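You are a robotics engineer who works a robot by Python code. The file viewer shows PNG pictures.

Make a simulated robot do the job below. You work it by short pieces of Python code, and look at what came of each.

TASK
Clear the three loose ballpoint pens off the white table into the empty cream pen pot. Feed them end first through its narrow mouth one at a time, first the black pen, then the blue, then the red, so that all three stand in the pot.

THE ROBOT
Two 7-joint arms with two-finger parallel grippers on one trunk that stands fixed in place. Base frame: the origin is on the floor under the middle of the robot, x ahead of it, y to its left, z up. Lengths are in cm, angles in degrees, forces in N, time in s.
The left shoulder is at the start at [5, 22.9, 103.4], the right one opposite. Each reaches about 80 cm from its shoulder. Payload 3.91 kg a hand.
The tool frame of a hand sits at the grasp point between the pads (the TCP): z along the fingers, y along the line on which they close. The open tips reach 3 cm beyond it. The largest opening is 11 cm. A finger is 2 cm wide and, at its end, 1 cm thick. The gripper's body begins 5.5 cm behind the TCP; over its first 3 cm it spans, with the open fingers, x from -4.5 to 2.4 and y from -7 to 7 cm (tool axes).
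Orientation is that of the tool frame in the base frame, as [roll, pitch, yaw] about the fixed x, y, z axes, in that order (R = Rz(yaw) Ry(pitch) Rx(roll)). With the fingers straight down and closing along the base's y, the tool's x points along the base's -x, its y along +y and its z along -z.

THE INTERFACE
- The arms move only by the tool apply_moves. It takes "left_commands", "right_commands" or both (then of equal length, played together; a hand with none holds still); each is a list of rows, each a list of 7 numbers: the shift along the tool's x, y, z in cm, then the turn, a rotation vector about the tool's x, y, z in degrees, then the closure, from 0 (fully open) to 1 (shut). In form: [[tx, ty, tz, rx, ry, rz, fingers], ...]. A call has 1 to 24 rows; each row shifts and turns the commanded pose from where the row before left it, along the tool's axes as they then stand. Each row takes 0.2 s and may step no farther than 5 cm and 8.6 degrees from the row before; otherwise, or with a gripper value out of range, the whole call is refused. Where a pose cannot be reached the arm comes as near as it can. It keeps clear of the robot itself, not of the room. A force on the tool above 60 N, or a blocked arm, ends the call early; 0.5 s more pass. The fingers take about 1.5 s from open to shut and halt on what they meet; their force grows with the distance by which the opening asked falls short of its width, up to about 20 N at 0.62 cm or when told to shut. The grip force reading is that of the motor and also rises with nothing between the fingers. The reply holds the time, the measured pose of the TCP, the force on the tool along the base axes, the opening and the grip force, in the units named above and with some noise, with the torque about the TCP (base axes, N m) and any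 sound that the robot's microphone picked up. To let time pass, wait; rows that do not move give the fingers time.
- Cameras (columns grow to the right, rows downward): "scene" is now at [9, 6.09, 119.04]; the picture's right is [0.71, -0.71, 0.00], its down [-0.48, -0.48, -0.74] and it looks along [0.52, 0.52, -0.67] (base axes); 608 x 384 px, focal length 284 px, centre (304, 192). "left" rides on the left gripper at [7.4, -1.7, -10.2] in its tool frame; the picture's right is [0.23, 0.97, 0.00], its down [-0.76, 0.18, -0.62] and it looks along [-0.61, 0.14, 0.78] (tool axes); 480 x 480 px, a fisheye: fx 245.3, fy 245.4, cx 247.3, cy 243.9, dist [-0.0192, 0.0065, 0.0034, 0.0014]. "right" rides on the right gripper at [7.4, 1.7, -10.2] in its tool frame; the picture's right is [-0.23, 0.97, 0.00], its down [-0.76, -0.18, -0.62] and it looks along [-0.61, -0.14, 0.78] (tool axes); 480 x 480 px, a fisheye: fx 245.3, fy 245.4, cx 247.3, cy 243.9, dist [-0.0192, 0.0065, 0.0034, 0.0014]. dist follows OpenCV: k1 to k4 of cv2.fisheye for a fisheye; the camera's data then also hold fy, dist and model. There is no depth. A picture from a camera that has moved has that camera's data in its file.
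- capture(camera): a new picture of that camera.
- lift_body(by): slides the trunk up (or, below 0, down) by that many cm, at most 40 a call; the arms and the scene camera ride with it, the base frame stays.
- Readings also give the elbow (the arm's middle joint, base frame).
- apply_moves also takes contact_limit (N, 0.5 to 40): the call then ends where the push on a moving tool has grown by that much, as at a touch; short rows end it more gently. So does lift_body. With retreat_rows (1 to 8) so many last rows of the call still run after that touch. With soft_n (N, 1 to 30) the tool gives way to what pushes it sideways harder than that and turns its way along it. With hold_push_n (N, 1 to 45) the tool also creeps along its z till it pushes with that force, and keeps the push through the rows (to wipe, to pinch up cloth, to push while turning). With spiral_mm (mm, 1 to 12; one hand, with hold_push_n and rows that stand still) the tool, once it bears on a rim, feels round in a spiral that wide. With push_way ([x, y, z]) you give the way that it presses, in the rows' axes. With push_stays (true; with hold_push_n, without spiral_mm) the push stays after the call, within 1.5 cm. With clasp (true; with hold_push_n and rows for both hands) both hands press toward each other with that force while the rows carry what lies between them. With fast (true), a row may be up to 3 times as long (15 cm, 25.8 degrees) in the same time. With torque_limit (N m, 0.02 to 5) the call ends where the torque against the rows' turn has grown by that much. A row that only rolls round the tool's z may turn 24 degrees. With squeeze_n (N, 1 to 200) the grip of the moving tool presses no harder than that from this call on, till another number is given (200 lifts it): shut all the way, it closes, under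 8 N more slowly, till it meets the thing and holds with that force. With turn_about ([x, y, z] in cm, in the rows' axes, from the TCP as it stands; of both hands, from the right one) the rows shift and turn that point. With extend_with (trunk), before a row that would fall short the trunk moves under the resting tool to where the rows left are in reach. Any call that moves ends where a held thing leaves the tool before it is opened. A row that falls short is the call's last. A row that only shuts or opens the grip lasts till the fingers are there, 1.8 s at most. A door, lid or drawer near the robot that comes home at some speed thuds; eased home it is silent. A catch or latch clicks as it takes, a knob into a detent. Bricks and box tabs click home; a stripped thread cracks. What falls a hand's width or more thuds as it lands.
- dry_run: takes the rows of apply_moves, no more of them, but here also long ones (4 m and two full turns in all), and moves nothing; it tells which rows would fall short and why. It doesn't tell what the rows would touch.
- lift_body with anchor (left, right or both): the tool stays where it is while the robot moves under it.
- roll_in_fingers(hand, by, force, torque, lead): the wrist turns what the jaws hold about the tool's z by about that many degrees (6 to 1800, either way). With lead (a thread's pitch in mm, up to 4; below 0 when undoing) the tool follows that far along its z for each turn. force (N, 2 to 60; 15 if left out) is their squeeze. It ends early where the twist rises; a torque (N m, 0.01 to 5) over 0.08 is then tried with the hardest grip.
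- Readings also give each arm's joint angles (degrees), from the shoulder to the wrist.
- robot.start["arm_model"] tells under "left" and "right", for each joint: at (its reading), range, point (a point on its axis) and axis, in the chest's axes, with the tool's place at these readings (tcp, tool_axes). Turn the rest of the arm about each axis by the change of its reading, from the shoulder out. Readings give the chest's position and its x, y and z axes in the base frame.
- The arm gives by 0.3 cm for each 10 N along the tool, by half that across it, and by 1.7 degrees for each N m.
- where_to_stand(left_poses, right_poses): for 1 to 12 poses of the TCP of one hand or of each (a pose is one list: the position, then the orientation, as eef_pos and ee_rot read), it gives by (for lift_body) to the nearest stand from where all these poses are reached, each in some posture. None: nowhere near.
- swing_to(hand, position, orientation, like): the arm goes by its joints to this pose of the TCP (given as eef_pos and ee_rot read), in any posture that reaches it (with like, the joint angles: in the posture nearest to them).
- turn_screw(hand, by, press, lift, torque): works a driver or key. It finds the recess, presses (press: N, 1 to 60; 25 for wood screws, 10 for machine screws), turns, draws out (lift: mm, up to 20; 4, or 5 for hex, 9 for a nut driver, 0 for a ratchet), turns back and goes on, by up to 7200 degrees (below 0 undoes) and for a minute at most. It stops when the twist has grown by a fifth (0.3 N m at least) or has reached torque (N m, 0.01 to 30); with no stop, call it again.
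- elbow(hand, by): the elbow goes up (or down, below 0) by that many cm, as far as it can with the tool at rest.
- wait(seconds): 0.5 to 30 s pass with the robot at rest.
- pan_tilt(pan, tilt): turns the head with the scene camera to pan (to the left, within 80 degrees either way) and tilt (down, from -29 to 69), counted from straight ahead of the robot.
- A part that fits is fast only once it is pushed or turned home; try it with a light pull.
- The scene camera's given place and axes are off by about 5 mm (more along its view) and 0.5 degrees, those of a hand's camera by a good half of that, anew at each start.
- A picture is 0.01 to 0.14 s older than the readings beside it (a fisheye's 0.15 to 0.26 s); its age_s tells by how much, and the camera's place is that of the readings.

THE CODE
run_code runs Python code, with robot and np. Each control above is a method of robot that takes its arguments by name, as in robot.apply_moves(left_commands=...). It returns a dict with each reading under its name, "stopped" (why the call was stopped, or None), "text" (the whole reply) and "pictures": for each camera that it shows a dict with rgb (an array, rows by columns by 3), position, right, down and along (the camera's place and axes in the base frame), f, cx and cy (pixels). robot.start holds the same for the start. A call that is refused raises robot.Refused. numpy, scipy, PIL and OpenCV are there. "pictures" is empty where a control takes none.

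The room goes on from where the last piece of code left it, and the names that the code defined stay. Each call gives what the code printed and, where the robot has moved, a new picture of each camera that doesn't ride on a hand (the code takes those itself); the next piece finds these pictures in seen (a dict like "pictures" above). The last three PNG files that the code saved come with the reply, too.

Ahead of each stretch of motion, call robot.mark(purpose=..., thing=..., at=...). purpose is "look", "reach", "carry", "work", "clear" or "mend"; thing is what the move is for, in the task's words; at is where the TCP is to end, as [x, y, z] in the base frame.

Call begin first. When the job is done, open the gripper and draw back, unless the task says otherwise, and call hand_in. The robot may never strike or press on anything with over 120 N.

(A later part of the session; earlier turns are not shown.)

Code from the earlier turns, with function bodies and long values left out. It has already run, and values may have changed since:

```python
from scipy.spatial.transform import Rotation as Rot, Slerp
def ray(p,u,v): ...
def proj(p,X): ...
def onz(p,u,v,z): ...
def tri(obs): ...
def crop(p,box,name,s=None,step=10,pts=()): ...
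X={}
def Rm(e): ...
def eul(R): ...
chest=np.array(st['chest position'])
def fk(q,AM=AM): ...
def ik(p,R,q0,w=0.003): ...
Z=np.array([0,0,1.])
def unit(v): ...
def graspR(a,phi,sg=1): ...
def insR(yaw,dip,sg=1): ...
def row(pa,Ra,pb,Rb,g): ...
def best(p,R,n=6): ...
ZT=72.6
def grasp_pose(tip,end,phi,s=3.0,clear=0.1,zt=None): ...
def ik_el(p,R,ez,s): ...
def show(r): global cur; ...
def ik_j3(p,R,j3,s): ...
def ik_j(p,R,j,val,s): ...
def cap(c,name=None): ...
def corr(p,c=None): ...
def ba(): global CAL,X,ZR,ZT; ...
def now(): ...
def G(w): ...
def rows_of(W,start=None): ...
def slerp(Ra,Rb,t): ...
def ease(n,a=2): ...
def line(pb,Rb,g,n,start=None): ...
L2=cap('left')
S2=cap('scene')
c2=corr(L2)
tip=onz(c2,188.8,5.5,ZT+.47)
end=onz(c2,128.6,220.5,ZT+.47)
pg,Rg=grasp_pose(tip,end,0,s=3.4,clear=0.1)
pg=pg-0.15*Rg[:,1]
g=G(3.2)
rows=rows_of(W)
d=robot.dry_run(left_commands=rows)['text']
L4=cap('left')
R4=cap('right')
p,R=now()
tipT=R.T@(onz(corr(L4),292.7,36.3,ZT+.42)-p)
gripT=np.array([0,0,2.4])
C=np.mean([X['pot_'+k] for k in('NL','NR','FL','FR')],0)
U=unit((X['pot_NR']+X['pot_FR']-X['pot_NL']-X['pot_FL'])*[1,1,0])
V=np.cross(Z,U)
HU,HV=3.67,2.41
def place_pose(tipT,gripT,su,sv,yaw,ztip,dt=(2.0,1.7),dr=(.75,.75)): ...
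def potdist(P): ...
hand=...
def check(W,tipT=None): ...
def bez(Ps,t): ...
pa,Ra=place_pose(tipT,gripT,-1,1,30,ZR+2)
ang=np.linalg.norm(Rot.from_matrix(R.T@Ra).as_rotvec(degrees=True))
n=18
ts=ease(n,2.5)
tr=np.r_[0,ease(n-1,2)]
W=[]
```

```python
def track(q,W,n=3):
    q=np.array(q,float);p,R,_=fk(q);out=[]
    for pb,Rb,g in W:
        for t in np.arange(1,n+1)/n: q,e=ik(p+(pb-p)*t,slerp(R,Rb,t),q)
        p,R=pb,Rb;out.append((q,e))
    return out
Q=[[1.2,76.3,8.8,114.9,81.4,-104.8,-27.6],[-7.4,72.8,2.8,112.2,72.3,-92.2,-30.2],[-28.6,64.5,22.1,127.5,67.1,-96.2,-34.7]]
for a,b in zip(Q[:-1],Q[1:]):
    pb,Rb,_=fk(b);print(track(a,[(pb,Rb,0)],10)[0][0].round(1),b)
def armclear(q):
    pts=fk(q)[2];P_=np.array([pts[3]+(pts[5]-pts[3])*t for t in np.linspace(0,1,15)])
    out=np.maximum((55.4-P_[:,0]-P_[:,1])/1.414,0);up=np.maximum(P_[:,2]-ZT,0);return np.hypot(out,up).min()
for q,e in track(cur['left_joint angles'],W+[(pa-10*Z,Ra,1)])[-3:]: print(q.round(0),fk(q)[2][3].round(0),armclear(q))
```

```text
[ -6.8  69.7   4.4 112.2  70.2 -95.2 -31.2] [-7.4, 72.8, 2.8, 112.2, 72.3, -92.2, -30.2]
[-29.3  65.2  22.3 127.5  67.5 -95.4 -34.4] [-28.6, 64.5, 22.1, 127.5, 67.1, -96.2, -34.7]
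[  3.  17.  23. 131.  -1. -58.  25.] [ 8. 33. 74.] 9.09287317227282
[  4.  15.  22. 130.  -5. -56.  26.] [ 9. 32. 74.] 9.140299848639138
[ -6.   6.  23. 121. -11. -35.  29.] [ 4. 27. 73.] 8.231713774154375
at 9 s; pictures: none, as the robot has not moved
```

```python
def job(q):
    pb,Rb=grasp_pose(X['blu_tip'],X['blu_end'],0,3.4);pr,Rr_=grasp_pose(X['red_tip'],X['red_end'],15,3.4)
    p2,R2_=place_pose(tipT,gripT,1,1,30,ZR+2)
    t3=gripT+10.9*np.array([np.cos(.26),0,np.sin(.26)]);p3,R3_=place_pose(t3,gripT,1,-1,15,ZR+2)
    Wj=[(pa-10*Z,Ra,1),(pa-8*Z-9*Ra[:,2],Ra,1),(pb+6*Z,Rb,1),(pb,Rb,1),(pb+14*Z,slerp(Rb,R2_,.5),1),(p2,R2_,1),(p2-10*Z,R2_,1),(p2-8*Z-8*R2_[:,2],R2_,1),(pr+7*Z,Rr_,1),(pr,Rr_,1),(pr+14*Z+[0,6,0],slerp(Rr_,R3_,.4),1),(p3,R3_,1),(p3-10*Z,R3_,1)]
    for q,e in track(q,Wj,8): print('  ',q.round(0),round(e,1),fk(q)[2][3].round(0),round(armclear(q),1))
job(track(cur['left_joint angles'],W)[-1][0])
qs,c=ik_j(pa,Ra,1,55,[20,55,-15,128,0,-80,60]);print(qs.round(0),c,fk(qs)[2][3]);job(qs)
ql=track(cur['left_joint angles'],[(p+[2,0,7],R,1)])[0][0]
for t in np.linspace(0,1,9):
    a,B,pts=fk(ql+(qs-ql)*t);print(a.round(0),(a+B@tipT).round(0))
```

```text
[ -6.   6.  23. 121. -11. -35.  29.] 0.0 [ 4. 27. 73.] 8.2
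   [-19.  -0.  22. 140. -12. -39.  28.] 0.0 [-3. 24. 73.] 14.0
   [  54.   31.  -38.   87.   54. -115.   41.] 0.0 [28. 38. 88.] 16.5
   [  48.   31.  -40.   85.   51. -107.   39.] 0.0 [26. 38. 86.] 14.4
   [  53.   37.  -43.  115.   27. -110.   57.] 0.0 [26. 41. 89.] 17.1
   [ 34.  68. -40. 125.  -6. -80.  76.] 0.0 [13. 51. 94.] 21.7
   [ 25.  64. -47. 117. -22. -75.  87.] 0.0 [13. 50. 90.] 14.6
   [ 21.  68. -47. 135. -22. -89.  86.] 0.0 [11. 51. 92.] 17.9
   [ 81.  19. -78.  65.  63. -94. -92.] 0.0 [35. 31. 99.] 26.9
   [ 75.  18. -80.  62.  60. -86. -92.] 0.0 [34. 31. 96.] 21.6
   [ 70.  43. -60.  94.  56. -74. -42.] 0.0 [28. 43. 96.] 24.2
   [ 26.  82. -34. 133.   3. -66.  74.] 0.0 [ 9. 53. 99.] 26.0
   [ 15.  75. -42. 126. -18. -62.  84.] 0.0 [ 9. 53. 95.] 16.0
[ -9.  55.   9. 130. -12. -63.  76.] 4.0666265983199406e-27 [ 4.20954604 48.54799879 85.68761819]
   [-15.  44.   3. 121. -31. -51.  85.] 0.0 [ 1. 45. 81.] 10.7
   [-31.  41.   8. 140. -35. -58.  83.] 0.0 [-5. 44. 82.] 14.6
   [  54.   31.  -38.   87.   54. -115.   41.] 0.0 [28. 38. 88.] 16.5
   [  48.   31.  -40.   85.   51. -107.   39.] 0.0 [26. 38. 86.] 14.4
   [  53.   37.  -43.  115.   27. -110.   57.] 0.0 [26. 41. 89.] 17.1
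   [ 34.  68. -40. 125.  -6. -80.  76.] 0.0 [13. 51. 94.] 21.7
   [ 25.  64. -47. 117. -22. -75.  87.] 0.0 [13. 50. 90.] 14.6
   [ 21.  68. -47. 135. -22. -89.  86.] 0.0 [11. 51. 92.] 17.9
   [ 81.  19. -78.  65.  63. -94. -92.] 0.0 [35. 31. 99.] 26.9
   [ 75.  18. -80.  62.  60. -86. -92.] 0.0 [34. 31. 96.] 21.6
   [ 70.  43. -60.  94.  56. -74. -42.] 0.0 [28. 43. 96.] 24.2
   [ 26.  82. -34. 133.   3. -66.  74.] 0.0 [ 9. 53. 99.] 26.0
   [ 15.  75. -42. 126. -18. -62.  84.] 0.0 [ 9. 53. 95.] 16.0
[31. 40. 82.] [25. 50. 79.]
[33. 42. 81.] [26. 50. 78.]
[36. 43. 82.] [28. 49. 77.]
[39. 44. 82.] [31. 49. 76.]
[41. 45. 84.] [34. 48. 76.]
[43. 46. 86.] [38. 48. 76.]
[45. 46. 88.] [42. 47. 77.]
[46. 46. 91.] [45. 46. 79.]
[46. 45. 93.] [49. 44. 82.]
at 9 s; pictures: none, as the robot has not moved
```

```python
robot.mark(purpose='carry',thing='black pen',at=(pa-10.1*Z).tolist())
show(robot.apply_moves(left_commands=rows_of(W)))
def rimpts(): return [C+a*HU*U+b*HV*V for a in(-1,1) for b in(-1,1)]
def looks(tipT=None):
    global Lk,Sk,Rk_
    p,R=now();Lk=cap('left');Sk=cap('scene');Rk_=cap('right')
    P_=rimpts()+([p+R@tipT] if tipT is not None else [])
    crop(Lk,(170,0,400,270),'a.png',s=4,pts=[proj(corr(Lk),x) for x in P_])
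    crop(Sk,(260,70,370,200),'b.png',s=8,pts=[proj(corr(Sk),x) for x in P_])
    crop(Rk_,(370,80,480,200),'c.png',s=8,pts=[proj(corr(Rk_),x) for x in P_])
looks(tipT)
```

```text
{'stopped': None, 'time': 13.3, 'left_eef_pos': [46.62, 45.21, 93.34], 'left_ee_rot': [-113.4, 77.4, -83.8], 'left_force': [-1.1, 0.2, -0.5], 'left_moment': [0.01, 0.01, 0.0], 'left_finger_gap': 0.76, 'left_grip_force': 14.4, 'left_joint angles': [4.0, 15.5, 22.1, 130.0, -4.8, -55.8, 27.5], 'left_elbow': [9.0, 31.87, 74.04], "left joints allow a turn about the tool's z of": [280.0, -60.0], 'chest position': [0.08, 0.08, 103.31]}
["left joints allow a turn about the tool's z of: [280.0, -60.0]"]
a.png box (170, 0, 400, 270) scale 4
b.png box (260, 70, 370, 200) scale 8
c.png box (370, 80, 480, 200) scale 8
at 13 s; pictures: scene, a.png, b.png, c.png
```

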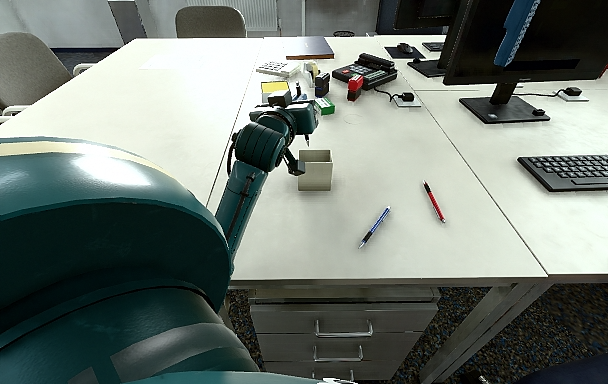

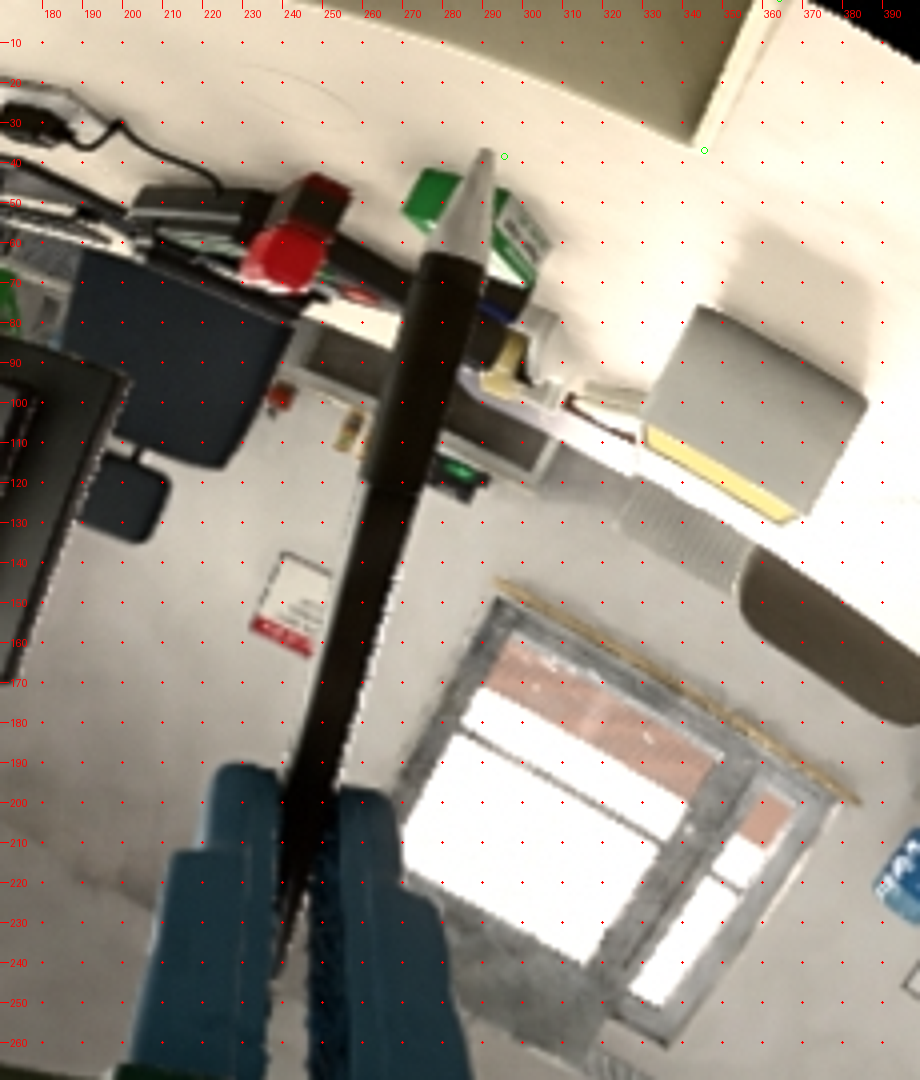

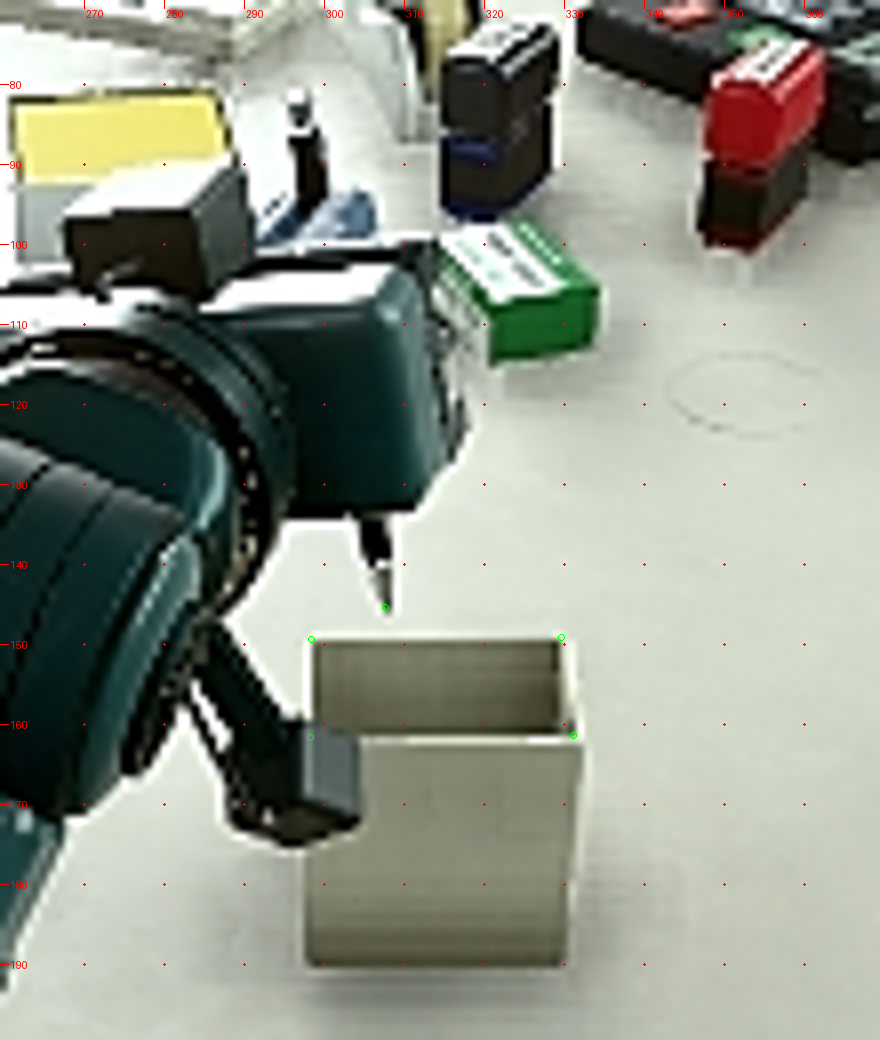

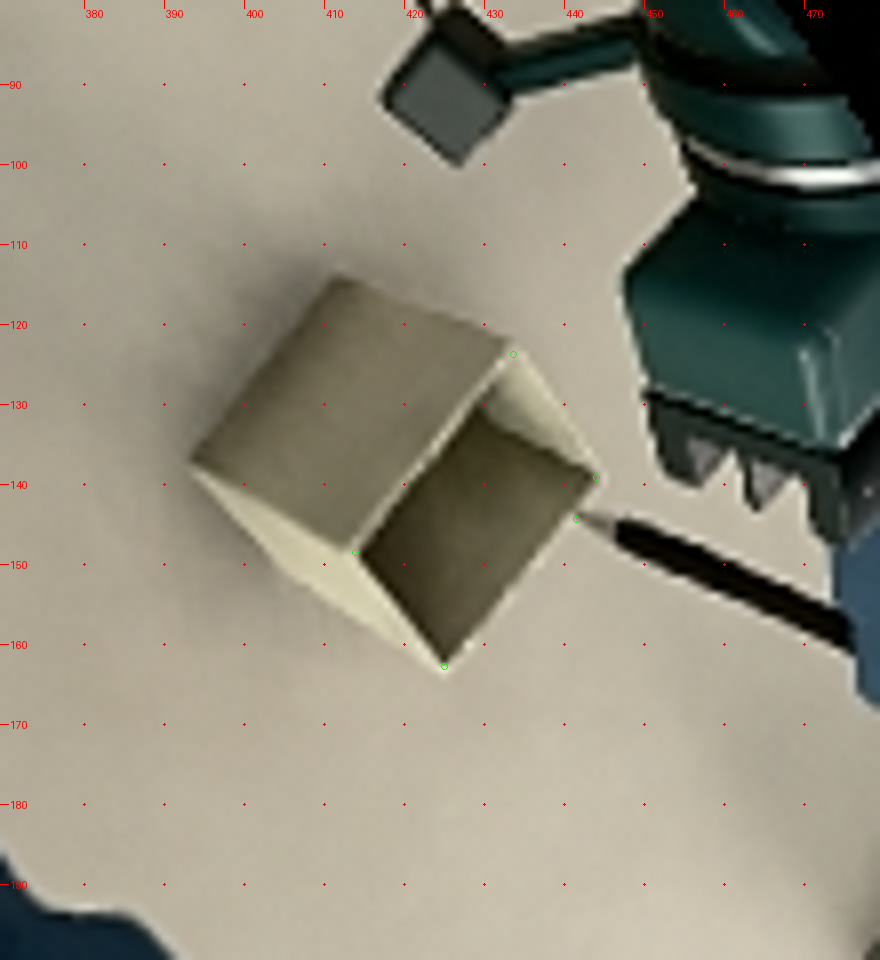

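```python
def insert(pa,Ra,thing,zfree=73.1,nslow=5):
    pf=pa+(zfree-(ZR+2))*Z
    robot.mark(purpose='carry',thing=thing,at=(pa-10.1*Z).tolist())
    rows=rows_of(line(pf,Ra,1,8));d=robot.dry_run(left_commands=rows)['text'];print(d)
    if not d.startswith('every'): return
    show(robot.apply_moves(left_commands=rows))
    if not cur['stopped'] and nslow:
        dn=list(Ra.T@[0,0,-.2])
        show(robot.apply_moves(left_commands=[dn+[0,0,0,1]]*nslow,contact_limit=2))
    p,R=now();print('tip',p+R@tipT)
insert(pa,Ra,'black pen');looks(tipT)
```

```text
every row is in reach
{'stopped': None, 'time': 15.3, 'left_eef_pos': [46.21, 45.25, 83.81], 'left_ee_rot': [-114.8, 78.0, -85.4], 'left_force': [0.9, 1.1, -0.7], 'left_moment': [0.02, 0.0, -0.02], 'left_finger_gap': 0.76, 'left_grip_force': 14.7, 'left_joint angles': [-5.8, 8.2, 22.2, 121.7, -10.9, -36.1, 30.3], 'left_elbow': [3.48, 27.74, 72.33], "left joints allow a turn about the tool's z of": [290.0, -30.0], 'chest position': [0.08, 0.08, 103.28]}
["left joints allow a turn about the tool's z of: [290.0, -30.0]"]
{'stopped': "stopped in row 5 (left hand): the force on the tool changed by as much as was asked; the commanded pose now lies on the row's line, as far along as the tool got", 'time': 16.9, 'left_eef_pos': [46.46, 45.14, 83.12], 'left_ee_rot': [-114.3, 77.9, -85.1], 'left_force': [-0.1, 0.8, 0.9], 'left_moment': [-0.01, 0.0, 0.0], 'left_finger_gap': 0.76, 'left_grip_force': 14.7, 'left_joint angles': [-6.1, 7.7, 22.2, 120.9, -11.3, -34.8, 30.4], 'left_elbow': [3.67, 27.78, 72.6], "left joints allow a turn about the tool's z of": [290.0, -30.0], 'chest position': [0.07, 0.08, 103.28]}
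["left joints allow a turn about the tool's z of: [290.0, -30.0]", "stopped in row 5 (left hand): the force on the tool changed by as much as was asked; the commanded pose now lies on the row's line, as far along as the tool got"]
tip [48.79276032 44.299654   72.27798384]
a.png box (170, 0, 400, 270) scale 4
b.png box (260, 70, 370, 200) scale 8
c.png box (370, 80, 480, 200) scale 8
at 17 s; pictures: scene, a.png, b.png, c.png
```

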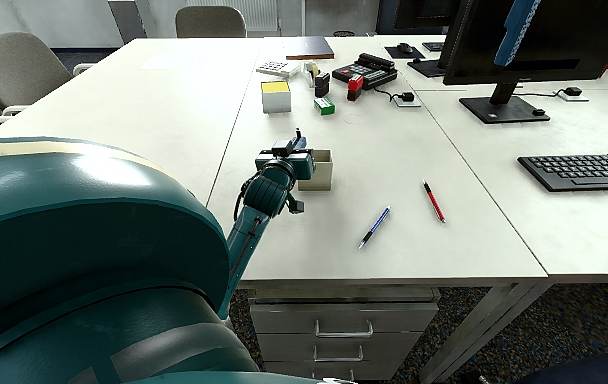

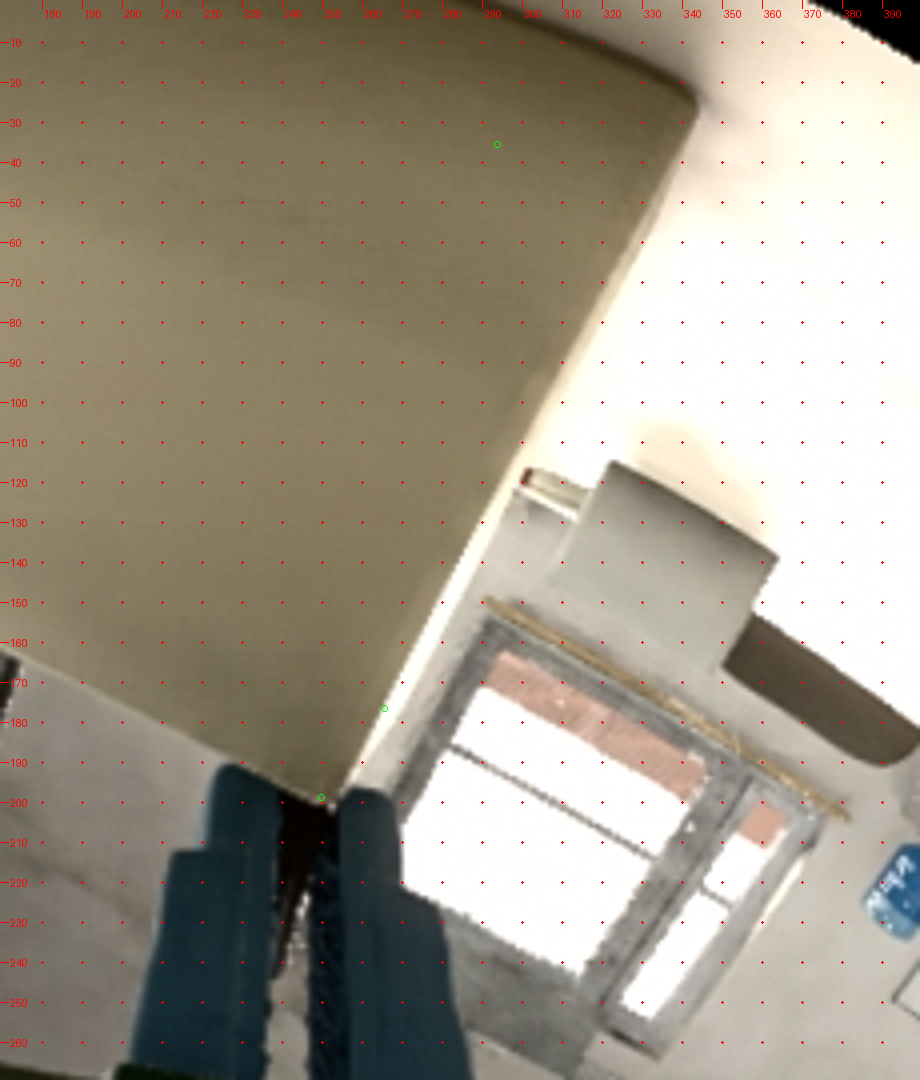

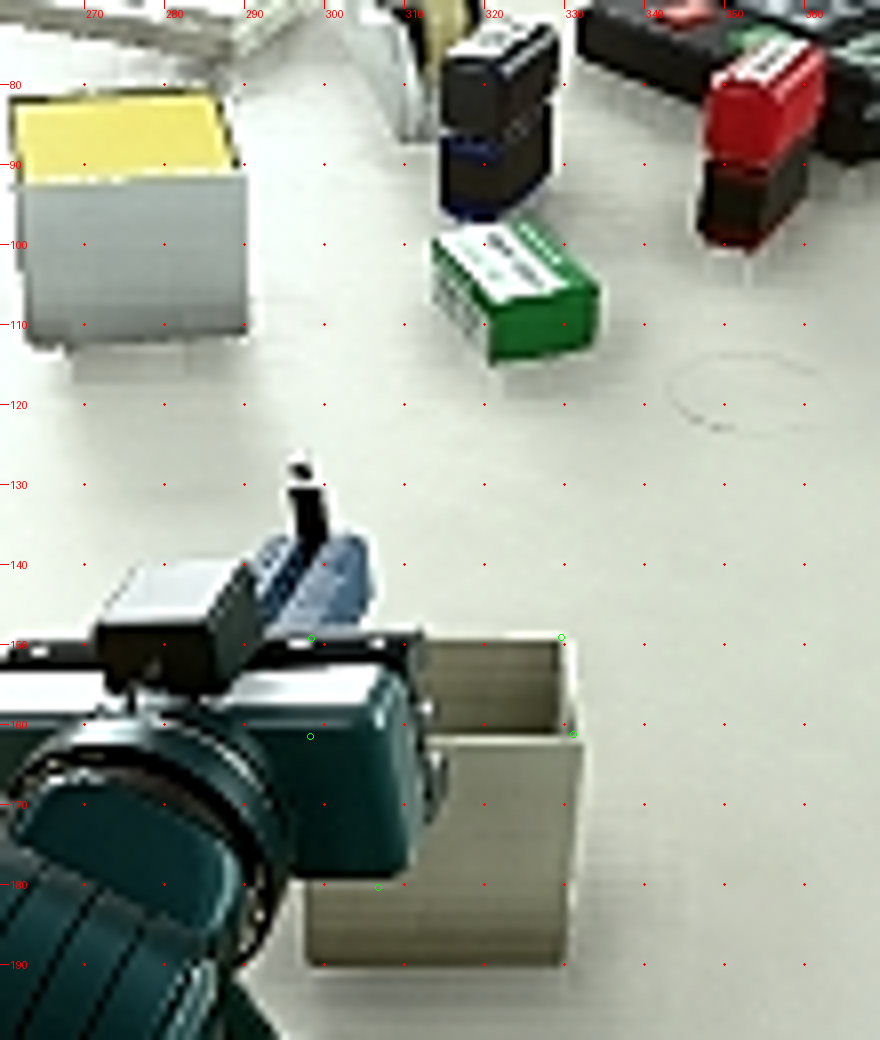

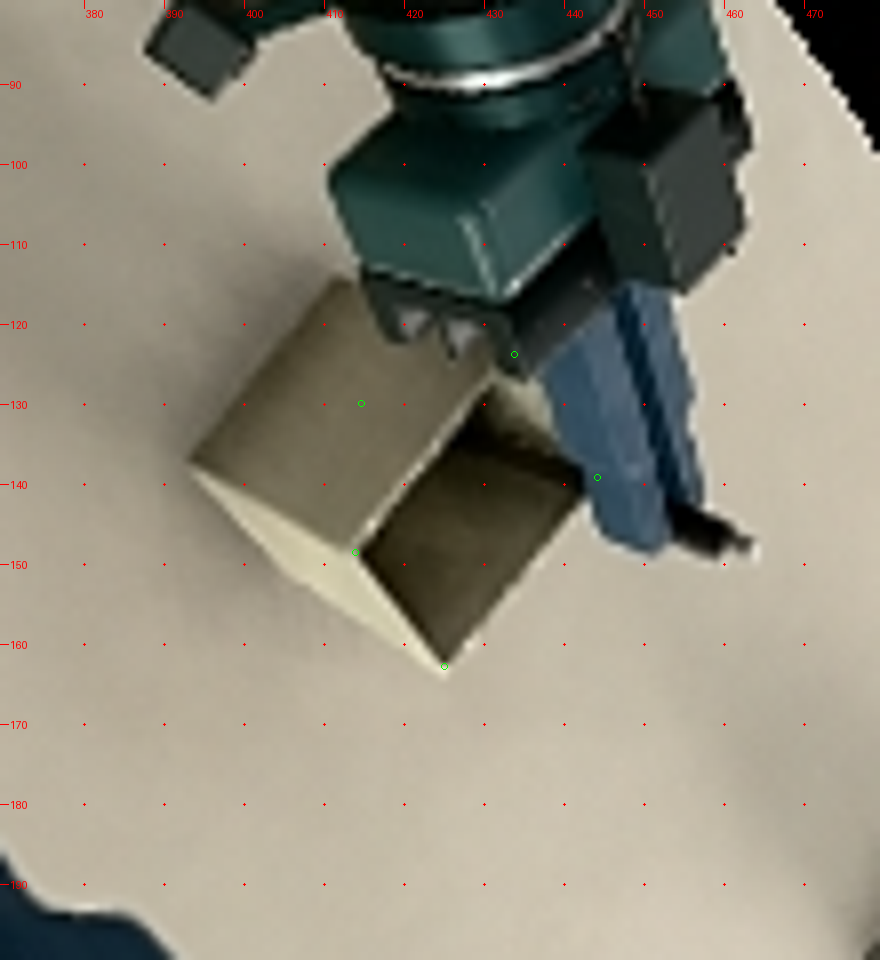

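```python
pb,Rb=grasp_pose(X['blu_tip'],X['blu_end'],0,3.4,clear=.12)
p,R=now();pre=pb+4*Z;g=G(3.2)
print(np.linalg.norm(Rot.from_matrix(R.T@Rb).as_rotvec(degrees=True)))
n=13
W=[(bez([p,p-5*R[:,2]+5*Z,pre+[-4,5,9],pre],a),slerp(R,Rb,b),g) for a,b in zip(ease(n,2.5),np.r_[0,ease(n-1,2)])]
check(W)
print(robot.dry_run(left_commands=rows_of(W+[(pb,Rb,g)]))['text'],[round(armclear(q),1) for q,e in track(cur['left_joint angles'],W)])
```

```text
89.75696034962775
[46.1 44.9 83.5] st 0.6 0.0  hand-pot 1.9 z 73.5 [ -7.   8.  22. 122. -11. -35.  30.] 0.0 [ 3. 28. 73.]
[45.5 44.3 84.4] st 1.3 3.0  hand-pot 2.6 z 74.8 [ -7.  10.  21. 126.  -9. -42.  29.] 0.0 [ 3. 29. 73.]
[45.  42.9 85.5] st 1.8 7.3  hand-pot 3.1 z 77.1 [ -6.  14.  20. 130.  -4. -55.  27.] 0.0 [ 4. 31. 73.]
[44.9 41.1 86.2] st 1.9 8.6  hand-pot 3.4 z 79.5 [ -2.  17.  18. 133.   1. -70.  24.] 0.0 [ 6. 33. 74.]
[45.1 39.1 86.6] st 2.1 8.6  hand-pot 3.6 z 81.6 [  5.  19.  14. 134.   4. -84.  22.] 0.0 [ 9. 34. 74.]
[45.7 36.8 86.6] st 2.3 8.6  hand-pot 3.8 z 83.6 [ 12.  20.  10. 132.   6. -97.  21.] 0.0 [13. 34. 75.]
[46.4 34.4 86.3] st 2.5 8.6  hand-pot 4.3 z 83.4 [  19.   20.    6.  128.    7. -107.   21.] 0.0 [16. 34. 76.]
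[47.4 32.  85.6] st 2.7 8.6  hand-pot 4.5 z 82.6 [  25.   18.    1.  123.    9. -115.   20.] 0.0 [19. 33. 77.]
[48.5 29.7 84.6] st 2.8 8.6  hand-pot 5.6 z 81.4 [  32.   31.  -13.  116.   27. -115.   37.] 0.0 [21. 39. 82.]
[49.6 27.6 83.1] st 2.8 8.6  hand-pot 7.5 z 79.9 [  39.   33.  -22.  108.   37. -115.   41.] 0.0 [23. 39. 84.]
[50.8 25.7 81.3] st 2.9 8.6  hand-pot 8.6 z 78.1 [  44.   31.  -28.   99.   43. -115.   41.] 0.0 [25. 38. 85.]
[51.5 24.6 79.8] st 2.0 7.3  hand-pot 8.1 z 76.7 [  48.   30.  -32.   91.   47. -115.   40.] 0.0 [27. 37. 86.]
[51.9 24.2 79.1] st 0.8 3.0  hand-pot 8.1 z 76.1 [  50.   29.  -34.   87.   49. -115.   38.] 0.0 [27. 37. 87.]
every row is in reach
every row is in reach [np.float64(8.5), np.float64(9.4), np.float64(10.4), np.float64(10.1), np.float64(8.7), np.float64(6.8), np.float64(5.8), np.float64(6.0), np.float64(9.6), np.float64(12.0), np.float64(13.3), np.float64(14.3), np.float64(14.6)]
at 17 s; pictures: scene
```

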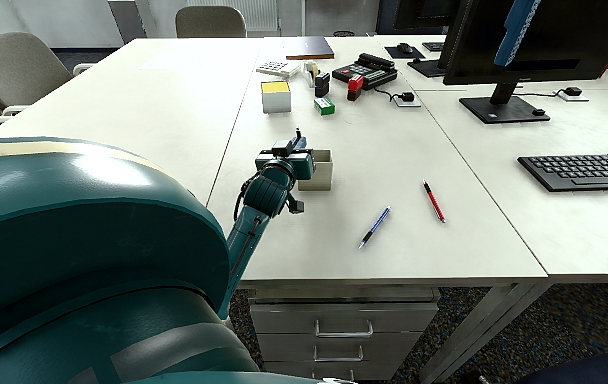

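```python
pret=p-4*R[:,2]+4.5*Z+[0,-1,0]
Wr=[(bez([p,p-3*R[:,2]+2*Z,pret],t),R,g) for t in ease(4)]
ql=track(cur['left_joint angles'],Wr)[-1][0];print(ql.round(0))
pre=pb+6*Z
for j3 in(-55,-70):
    qs,c=ik_j(pre,Rb,2,j3,[60,40,j3,87,70,-100,45]);print(qs.round(0),c)
    for t in np.linspace(0,1,11):
        q=ql+(qs-ql)*t;a,B,pts=fk(q);H=a+hand@B.T;print('  ',a.round(1),'pot %.1f z %.1f arm %.1f'%(potdist(H),H[:,2].min(),armclear(q)),pts[3].round(0))
```

```text
[ -9.   7.  21. 135. -11. -45.  29.]
[  63.   39.  -55.   87.   68. -105.   47.] 9.058650011838397e-27
   [43.  42.2 88. ] pot 6.1 z 77.9 arm 12.0 [ 2. 27. 73.]
   [48.1 36.9 87.1] pot 4.5 z 78.2 arm 10.5 [ 6. 29. 73.]
   [52.1 31.2 86.5] pot 6.0 z 79.0 arm 9.1 [10. 30. 73.]
   [54.6 25.8 85.9] pot 7.5 z 79.8 arm 7.4 [14. 32. 75.]
   [55.9 21.2 85.1] pot 10.4 z 80.6 arm 5.9 [17. 33. 76.]
   [56.2 17.9 83.9] pot 12.8 z 80.3 arm 6.6 [20. 34. 79.]
   [55.9 16.3 82.5] pot 13.9 z 78.8 arm 9.0 [23. 36. 81.]
   [55.2 16.3 81.3] pot 14.0 z 77.6 arm 11.8 [25. 37. 84.]
   [54.2 17.8 80.5] pot 12.8 z 76.9 arm 14.8 [26. 38. 87.]
   [53.1 20.6 80.4] pot 11.0 z 77.0 arm 17.8 [27. 40. 90.]
   [51.9 24.2 81.1] pot 9.3 z 78.1 arm 21.0 [28. 41. 93.]
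[ 73.  43. -70.  87.  77. -97.  50.] 3.629840481055485e-27
   [43.  42.2 88. ] pot 6.1 z 77.9 arm 12.0 [ 2. 27. 73.]
   [48.8 35.6 87.9] pot 5.3 z 78.8 arm 10.5 [ 7. 29. 73.]
   [52.9 28.7 88.1] pot 7.1 z 80.1 arm 8.8 [11. 30. 74.]
   [55.2 22.1 88. ] pot 10.6 z 81.2 arm 6.8 [15. 32. 75.]
   [56.2 16.8 87.1] pot 14.3 z 82.0 arm 5.9 [19. 34. 77.]
   [56.1 13.3 85.7] pot 16.5 z 82.2 arm 8.1 [22. 35. 80.]
   [55.5 12.  83.8] pot 17.4 z 80.2 arm 11.1 [24. 37. 83.]
   [54.8 12.8 82. ] pot 16.9 z 78.3 arm 14.4 [26. 38. 86.]
   [53.9 15.4 80.8] pot 14.9 z 77.2 arm 17.8 [28. 40. 90.]
   [53.  19.4 80.4] pot 12.0 z 77.0 arm 21.4 [28. 41. 93.]
   [51.9 24.2 81.1] pot 9.3 z 78.1 arm 24.8 [28. 43. 97.]
at 17 s; pictures: none, as the robot has not moved
```

```python
ch0=chest.copy();cur0=cur
for up in (8,):
    chest=ch0+up*Z;cur=dict(cur0);cur['left_eef_pos']=list(p+up*Z)
    pp=p+up*Z;pre=pb+5*Z;n=13
    W=[(bez([pp,pp+[-2,-5,0.5],pre+[-3,4,7],pre],a),slerp(R,Rb,b),g) for a,b in zip(ease(n,2.5),ease(n,2))]
    check(W);T=track(cur['left_joint angles'],W+[(pb,Rb,g)]);print([round(float(armclear(q)),1) for q,e in T])
    pr,Rr_=grasp_pose(X['red_tip'],X['red_end'],15,3.4)
    p2,R2_=place_pose(tipT,gripT,1,1,30,ZR+2)
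    t3=gripT+10.9*np.array([np.cos(.26),0,np.sin(.26)]);p3,R3_=place_pose(t3,gripT,1,-1,15,ZR+2)
    Wj=[(pb+11*Z+[-2,5,0],slerp(Rb,R2_,.5),1),(p2,R2_,1),(p2-10*Z,R2_,1),(p2-5*Z-5*R2_[:,2],R2_,1),(pr+7*Z,Rr_,1),(pr,Rr_,1),(pr+14*Z+[0,6,0],slerp(Rr_,R3_,.4),1),(p3,R3_,1),(p3-10*Z,R3_,1)]
    q=T[-1][0];pq,Rq=pb,Rb
    for pw,Rw,_ in Wj:
        TT=track(q,[(pq+(pw-pq)*t,slerp(Rq,Rw,t),1) for t in np.linspace(.125,1,8)],1);q,e=TT[-1];pq,Rq=pw,Rw
        print('  ',q.round(0),round(e,1),fk(q)[2][3].round(0),round(min(armclear(x) for x,_ in TT),1))
chest=ch0;cur=cur0
```

```text
[46.3 44.7 91.1] st 0.4 2.8  hand-pot 8.3 z 81.5 [ -7.   9.  21. 122.  -9. -39.  30.] 0.0 [ 3. 29. 81.]
[46.1 43.7 91.1] st 1.1 6.7  hand-pot 8.7 z 82.6 [ -6.  13.  20. 125.  -5. -49.  27.] 0.0 [ 4. 30. 81.]
[46.  41.9 90.9] st 1.8 7.9  hand-pot 8.2 z 83.9 [ -4.  15.  17. 128.  -2. -60.  25.] 0.0 [ 5. 32. 81.]
[46.1 39.8 90.5] st 2.1 7.9  hand-pot 7.6 z 85.0 [ -1.  17.  14. 129.   1. -71.  23.] 0.0 [ 7. 32. 82.]
[46.4 37.7 89.8] st 2.3 7.9  hand-pot 6.7 z 86.0 [  3.  17.  11. 128.   2. -82.  22.] 0.0 [ 9. 32. 82.]
[47.  35.4 88.9] st 2.5 7.9  hand-pot 6.0 z 86.1 [  8.  17.   7. 126.   3. -91.  21.] 0.0 [11. 32. 82.]
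[47.6 33.1 87.9] st 2.6 7.9  hand-pot 5.5 z 84.9 [ 13.  16.   4. 122.   4. -98.  20.] 0.0 [14. 32. 83.]
[48.4 30.9 86.6] st 2.6 7.9  hand-pot 5.7 z 83.5 [  18.   14.    0.  117.    5. -105.   19.] 0.0 [16. 31. 83.]
[49.3 28.9 85.2] st 2.7 7.9  hand-pot 6.6 z 82.0 [  22.   13.   -2.  111.    6. -109.   18.] 0.0 [18. 30. 84.]
[50.2 27.  83.6] st 2.6 7.9  hand-pot 8.2 z 80.4 [  26.   11.   -4.  103.    8. -113.   18.] 0.0 [20. 29. 85.]
[51.  25.4 81.9] st 2.5 7.9  hand-pot 9.2 z 78.7 [  30.    9.   -6.   94.    9. -115.   16.] 0.0 [22. 28. 86.]
[51.6 24.5 80.6] st 1.7 6.7  hand-pot 8.7 z 77.6 [  34.   13.  -13.   86.   19. -115.   21.] 0.0 [24. 30. 87.]
[51.9 24.2 80.1] st 0.7 2.8  hand-pot 8.6 z 77.1 [  36.   14.  -15.   83.   22. -115.   21.] 0.0 [24. 30. 88.]
every row is in reach
[15.6, 16.0, 15.9, 15.2, 14.1, 13.3, 12.9, 12.8, 13.1, 13.6, 14.4, 15.6, 16.1, 15.1]
   [ 18.  24. -15. 117.   1. -97.  32.] 0.0 [16. 35. 85.] 13.2
   [  4.  33.  -5. 119. -26. -61.  49.] 0.0 [ 9. 40. 85.] 13.3
   [ -3.  27.  -7. 106. -42. -48.  63.] 0.0 [ 6. 37. 83.] 13.0
   [ -7.  29.  -6. 123. -36. -59.  55.] 0.0 [ 4. 38. 84.] 13.4
   [ 67.  16. -67.  61.  48. -91. -96.] 0.0 [ 33.  30. 100.] 16.0
   [ 62.  13. -69.  53.  45. -82. -97.] 0.0 [32. 28. 98.] 21.6
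   [ 51.  37. -45.  92.  42. -73. -49.] 0.0 [26. 40. 96.] 23.4
   [ -5.  26.   8. 128.  -5. -53.  20.] 0.0 [ 5. 37. 84.] 14.9
   [-12.  18.   7. 116. -15. -34.  23.] 0.0 [ 1. 33. 82.] 13.9
at 17 s; pictures: scene
```

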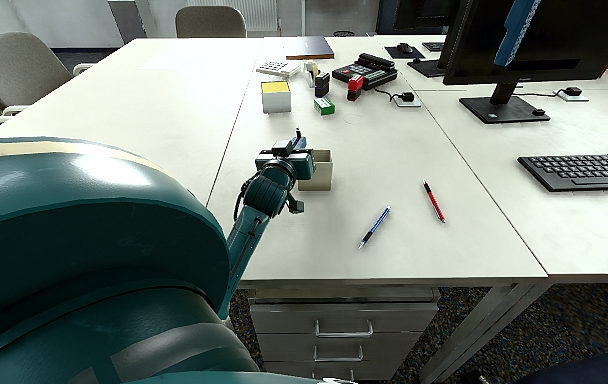

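```python
p,R=now()
robot.mark(purpose='clear',thing='black pen',at=(p+8*Z).tolist())
show(robot.apply_moves(left_commands=[[0,0,0,0,0,0,g]]))
show(robot.lift_body(by=8))
chest=np.array(cur['chest position'])
Sk=cap('scene');cs=corr(Sk)
crop(Sk,(270,135,460,285),'a.png',s=6,pts=[proj(cs,X[k]) for k in('blu_tip','blu_end','red_tip','red_end')]+[proj(cs,x) for x in rimpts()])
```

```text
{'stopped': None, 'time': 17.8, 'left_eef_pos': [46.46, 45.14, 83.11], 'left_ee_rot': [-114.4, 77.9, -85.2], 'left_force': [0.1, 0.8, 1.0], 'left_mean force': [-0.13, 0.16, 0.21], 'left_moment': [0.01, -0.01, -0.02], 'left_finger_gap': 3.26, 'left_grip_force': 0.1, 'left_joint angles': [-6.1, 7.7, 22.2, 120.9, -11.3, -34.8, 30.4], 'left_elbow': [3.67, 27.78, 72.6], "left joints allow a turn about the tool's z of": [290.0, -30.0], 'chest position': [0.08, 0.08, 103.28]}
["left joints allow a turn about the tool's z of: [290.0, -30.0]"]
{'stopped': None, 'time': 19.3, 'left_eef_pos': [46.36, 45.14, 91.17], 'left_ee_rot': [-114.7, 77.8, -85.3], 'left_force': [0.4, -0.5, -0.3], 'left_moment': [-0.02, 0.02, 0.0], 'left_finger_gap': 3.26, 'left_grip_force': 0.0, 'left_joint angles': [-6.1, 7.4, 22.4, 120.9, -11.1, -34.6, 29.9], 'left_elbow': [3.44, 27.43, 80.67], 'chest position': [0.05, -0.02, 111.31]}
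a.png box (270, 135, 460, 285) scale 6
at 19 s; pictures: scene, a.png
```

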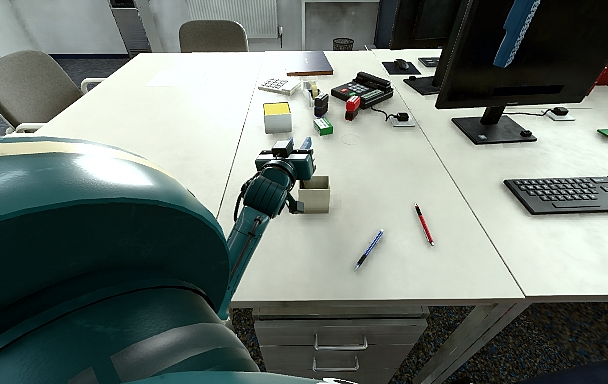

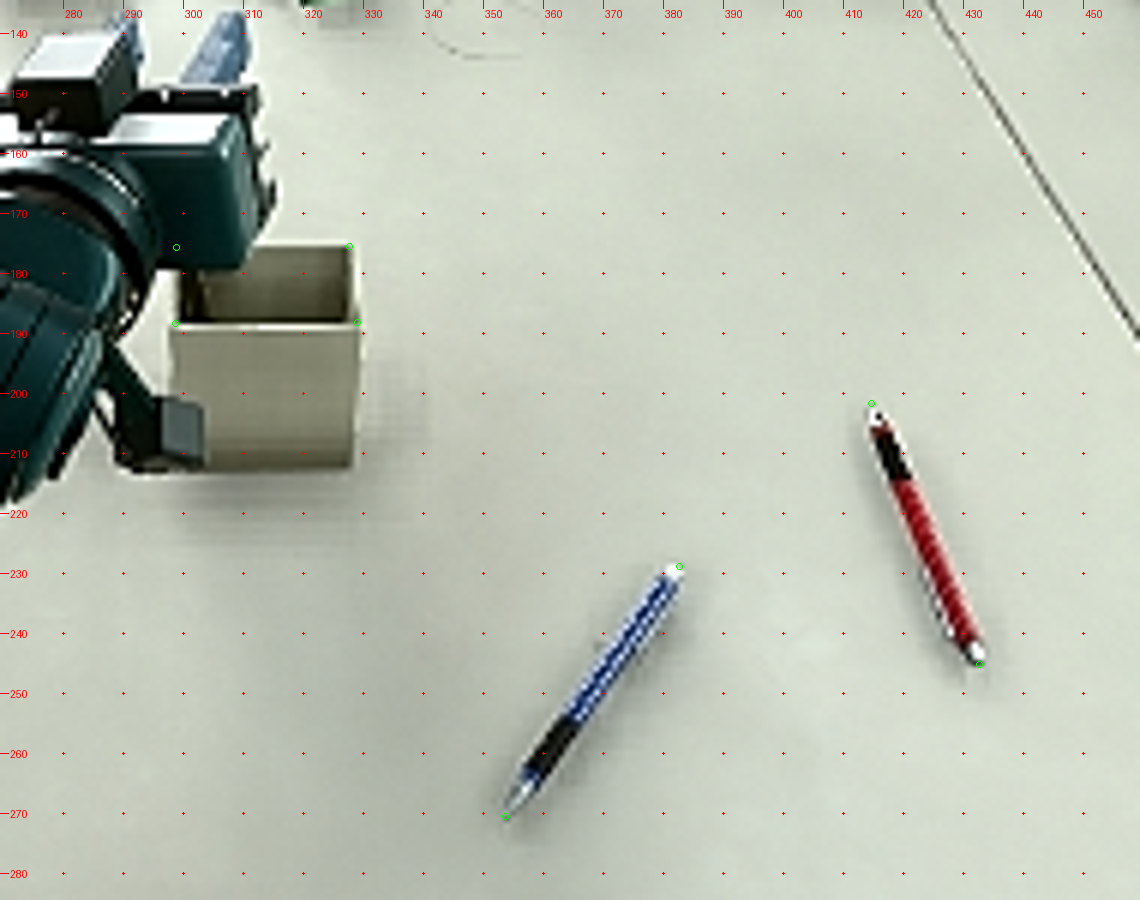

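```python
p,R=now();pre=pb+3.5*Z;n=13
W=[(bez([p,p+[-2,-5,0.5],pre+[-3,4,7.5],pre],a),slerp(R,Rb,b),g) for a,b in zip(ease(n,2.5),ease(n,2))]
d=robot.dry_run(left_commands=rows_of(W))['text'];print(d)
if d.startswith('every'):
    robot.mark(purpose='reach',thing='blue pen',at=pb.tolist())
    show(robot.apply_moves(left_commands=rows_of(W)))
    L5=cap('left','b.png');crop(L5,(195,15,325,245),'a.png',s=5,pts=[proj(corr(L5),X[k]) for k in('blu_tip','blu_end')])
```

```text
every row is in reach
{'stopped': None, 'time': 22.4, 'left_eef_pos': [51.92, 24.34, 78.45], 'left_ee_rot': [180.0, 0.2, -172.0], 'left_force': [-0.9, 0.2, 0.5], 'left_moment': [0.0, 0.01, 0.0], 'left_finger_gap': 3.26, 'left_grip_force': 0.1, 'left_joint angles': [33.9, 7.9, -7.0, 81.3, 11.4, -114.0, 14.2], 'left_elbow': [23.89, 26.82, 86.95], "left joints allow a turn about the tool's z of": [210.0, -170.0], 'chest position': [0.04, -0.03, 111.3]}
["left joints allow a turn about the tool's z of: [210.0, -170.0]"]
a.png box (195, 15, 325, 245) scale 5
at 22 s; pictures: scene, b.png, a.png
```

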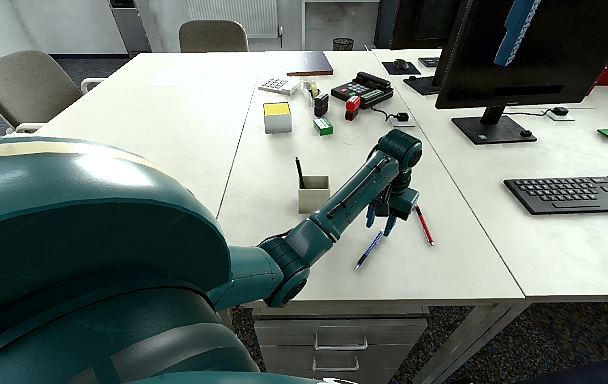

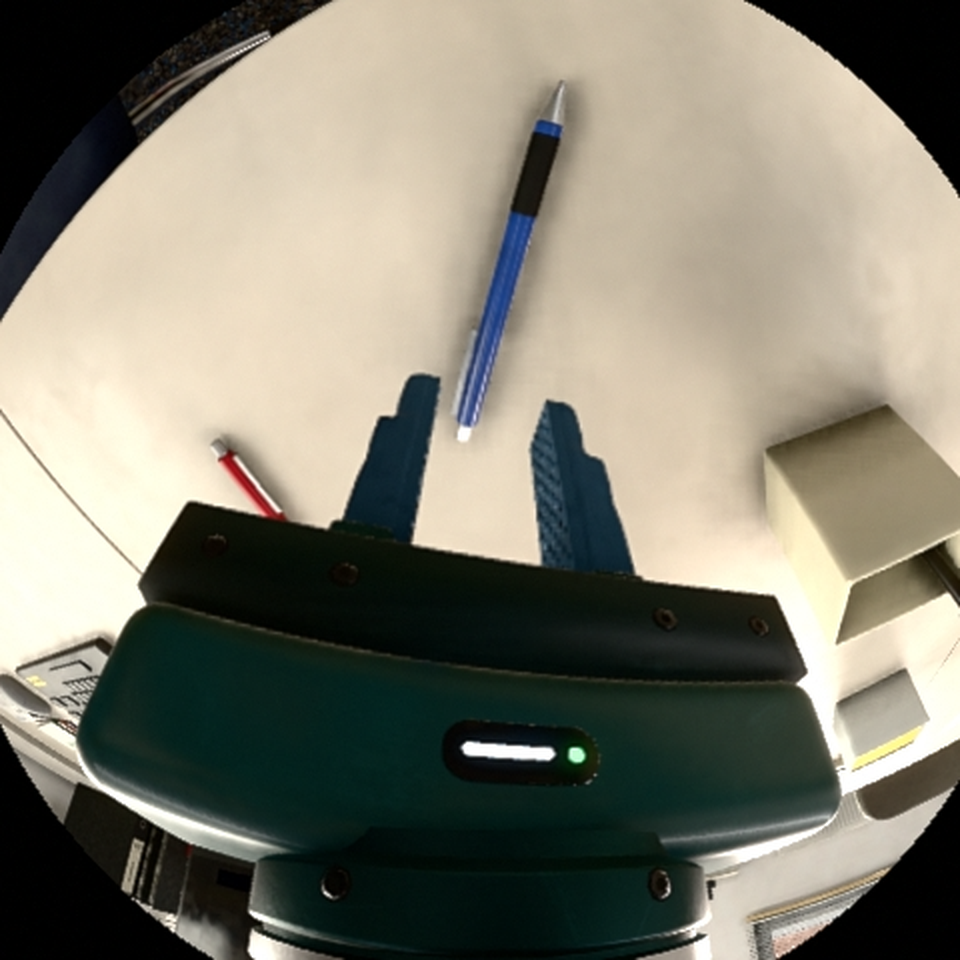

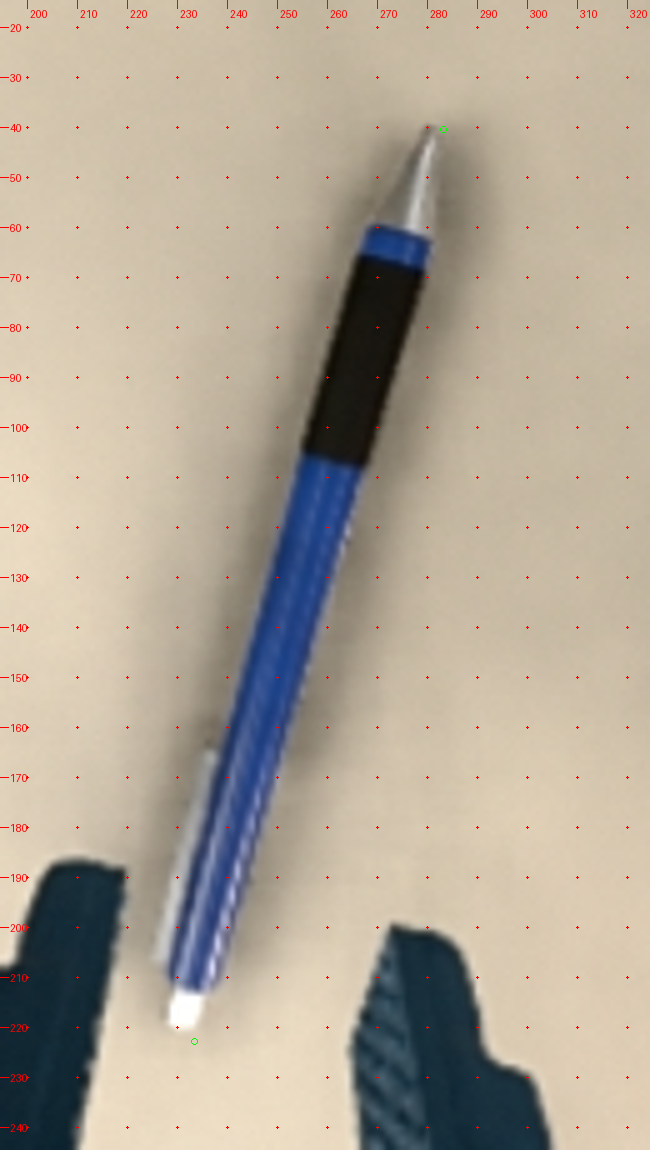

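```python
c5=corr(L5);tip=onz(c5,281,39.3,ZT+.52);end=onz(c5,231,219,ZT+.52);print(tip,end,np.linalg.norm(tip-end))
pb,Rb=grasp_pose(tip,end,0,3.2,clear=.13);pb=pb-.1*Rb[:,1]
robot.mark(purpose='reach',thing='blue pen',at=pb.tolist())
show(robot.apply_moves(left_commands=rows_of(line(pb,Rb,g,4),start=W[-1][:2])))
L6=cap('left');u,v=proj(corr(L6),end+(tip-end)*.4).round().astype(int);col=L6['rgb'][v-2:v+3,u-2:u+3].reshape(-1,3).mean(0);print(col)
if col[2]>col[0]+30 and not cur['stopped'] and cur['left_eef_pos'][2]<75.25:
    show(robot.apply_moves(left_commands=[[0,0,0,0,0,0,1]],squeeze_n=15))
L6=cap('left');crop(L6,(195,15,325,265),'a.png',s=5)
```

```text
[40.92542849 22.4911092  72.49232313] [54.94122097 24.31849076 72.49232313] 14.134417645300685
{'stopped': None, 'time': 23.6, 'left_eef_pos': [51.83, 23.93, 75.1], 'left_ee_rot': [179.9, 0.3, -172.4], 'left_force': [-0.6, 0.4, -0.4], 'left_moment': [0.03, -0.01, -0.01], 'left_finger_gap': 3.26, 'left_grip_force': 0.0, 'left_joint angles': [31.8, 7.5, -7.7, 78.3, 10.9, -108.7, 13.8], 'left_elbow': [22.89, 26.9, 86.1], "left joints allow a turn about the tool's z of": [210.0, -170.0], 'chest position': [0.04, -0.03, 111.3]}
["left joints allow a turn about the tool's z of: [210.0, -170.0]"]
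[27.2  49.48 95.52]
{'stopped': None, 'time': 24.8, 'left_eef_pos': [51.83, 23.93, 75.08], 'left_ee_rot': [179.9, 0.4, -172.5], 'left_force': [-0.2, 0.1, -0.1], 'left_mean force': [0.0, -0.21, -0.17], 'left_moment': [0.04, 0.03, -0.04], 'left_finger_gap': 0.78, 'left_grip_force': 15.8, 'left_joint angles': [31.7, 7.5, -7.7, 78.3, 10.9, -108.6, 13.8], 'left_elbow': [22.89, 26.9, 86.1], "left joints allow a turn about the tool's z of": [210.0, -170.0], 'chest position': [0.04, -0.03, 111.3]}
["left joints allow a turn about the tool's z of: [210.0, -170.0]"]
a.png box (195, 15, 325, 265) scale 5
at 25 s; pictures: scene, a.png
```

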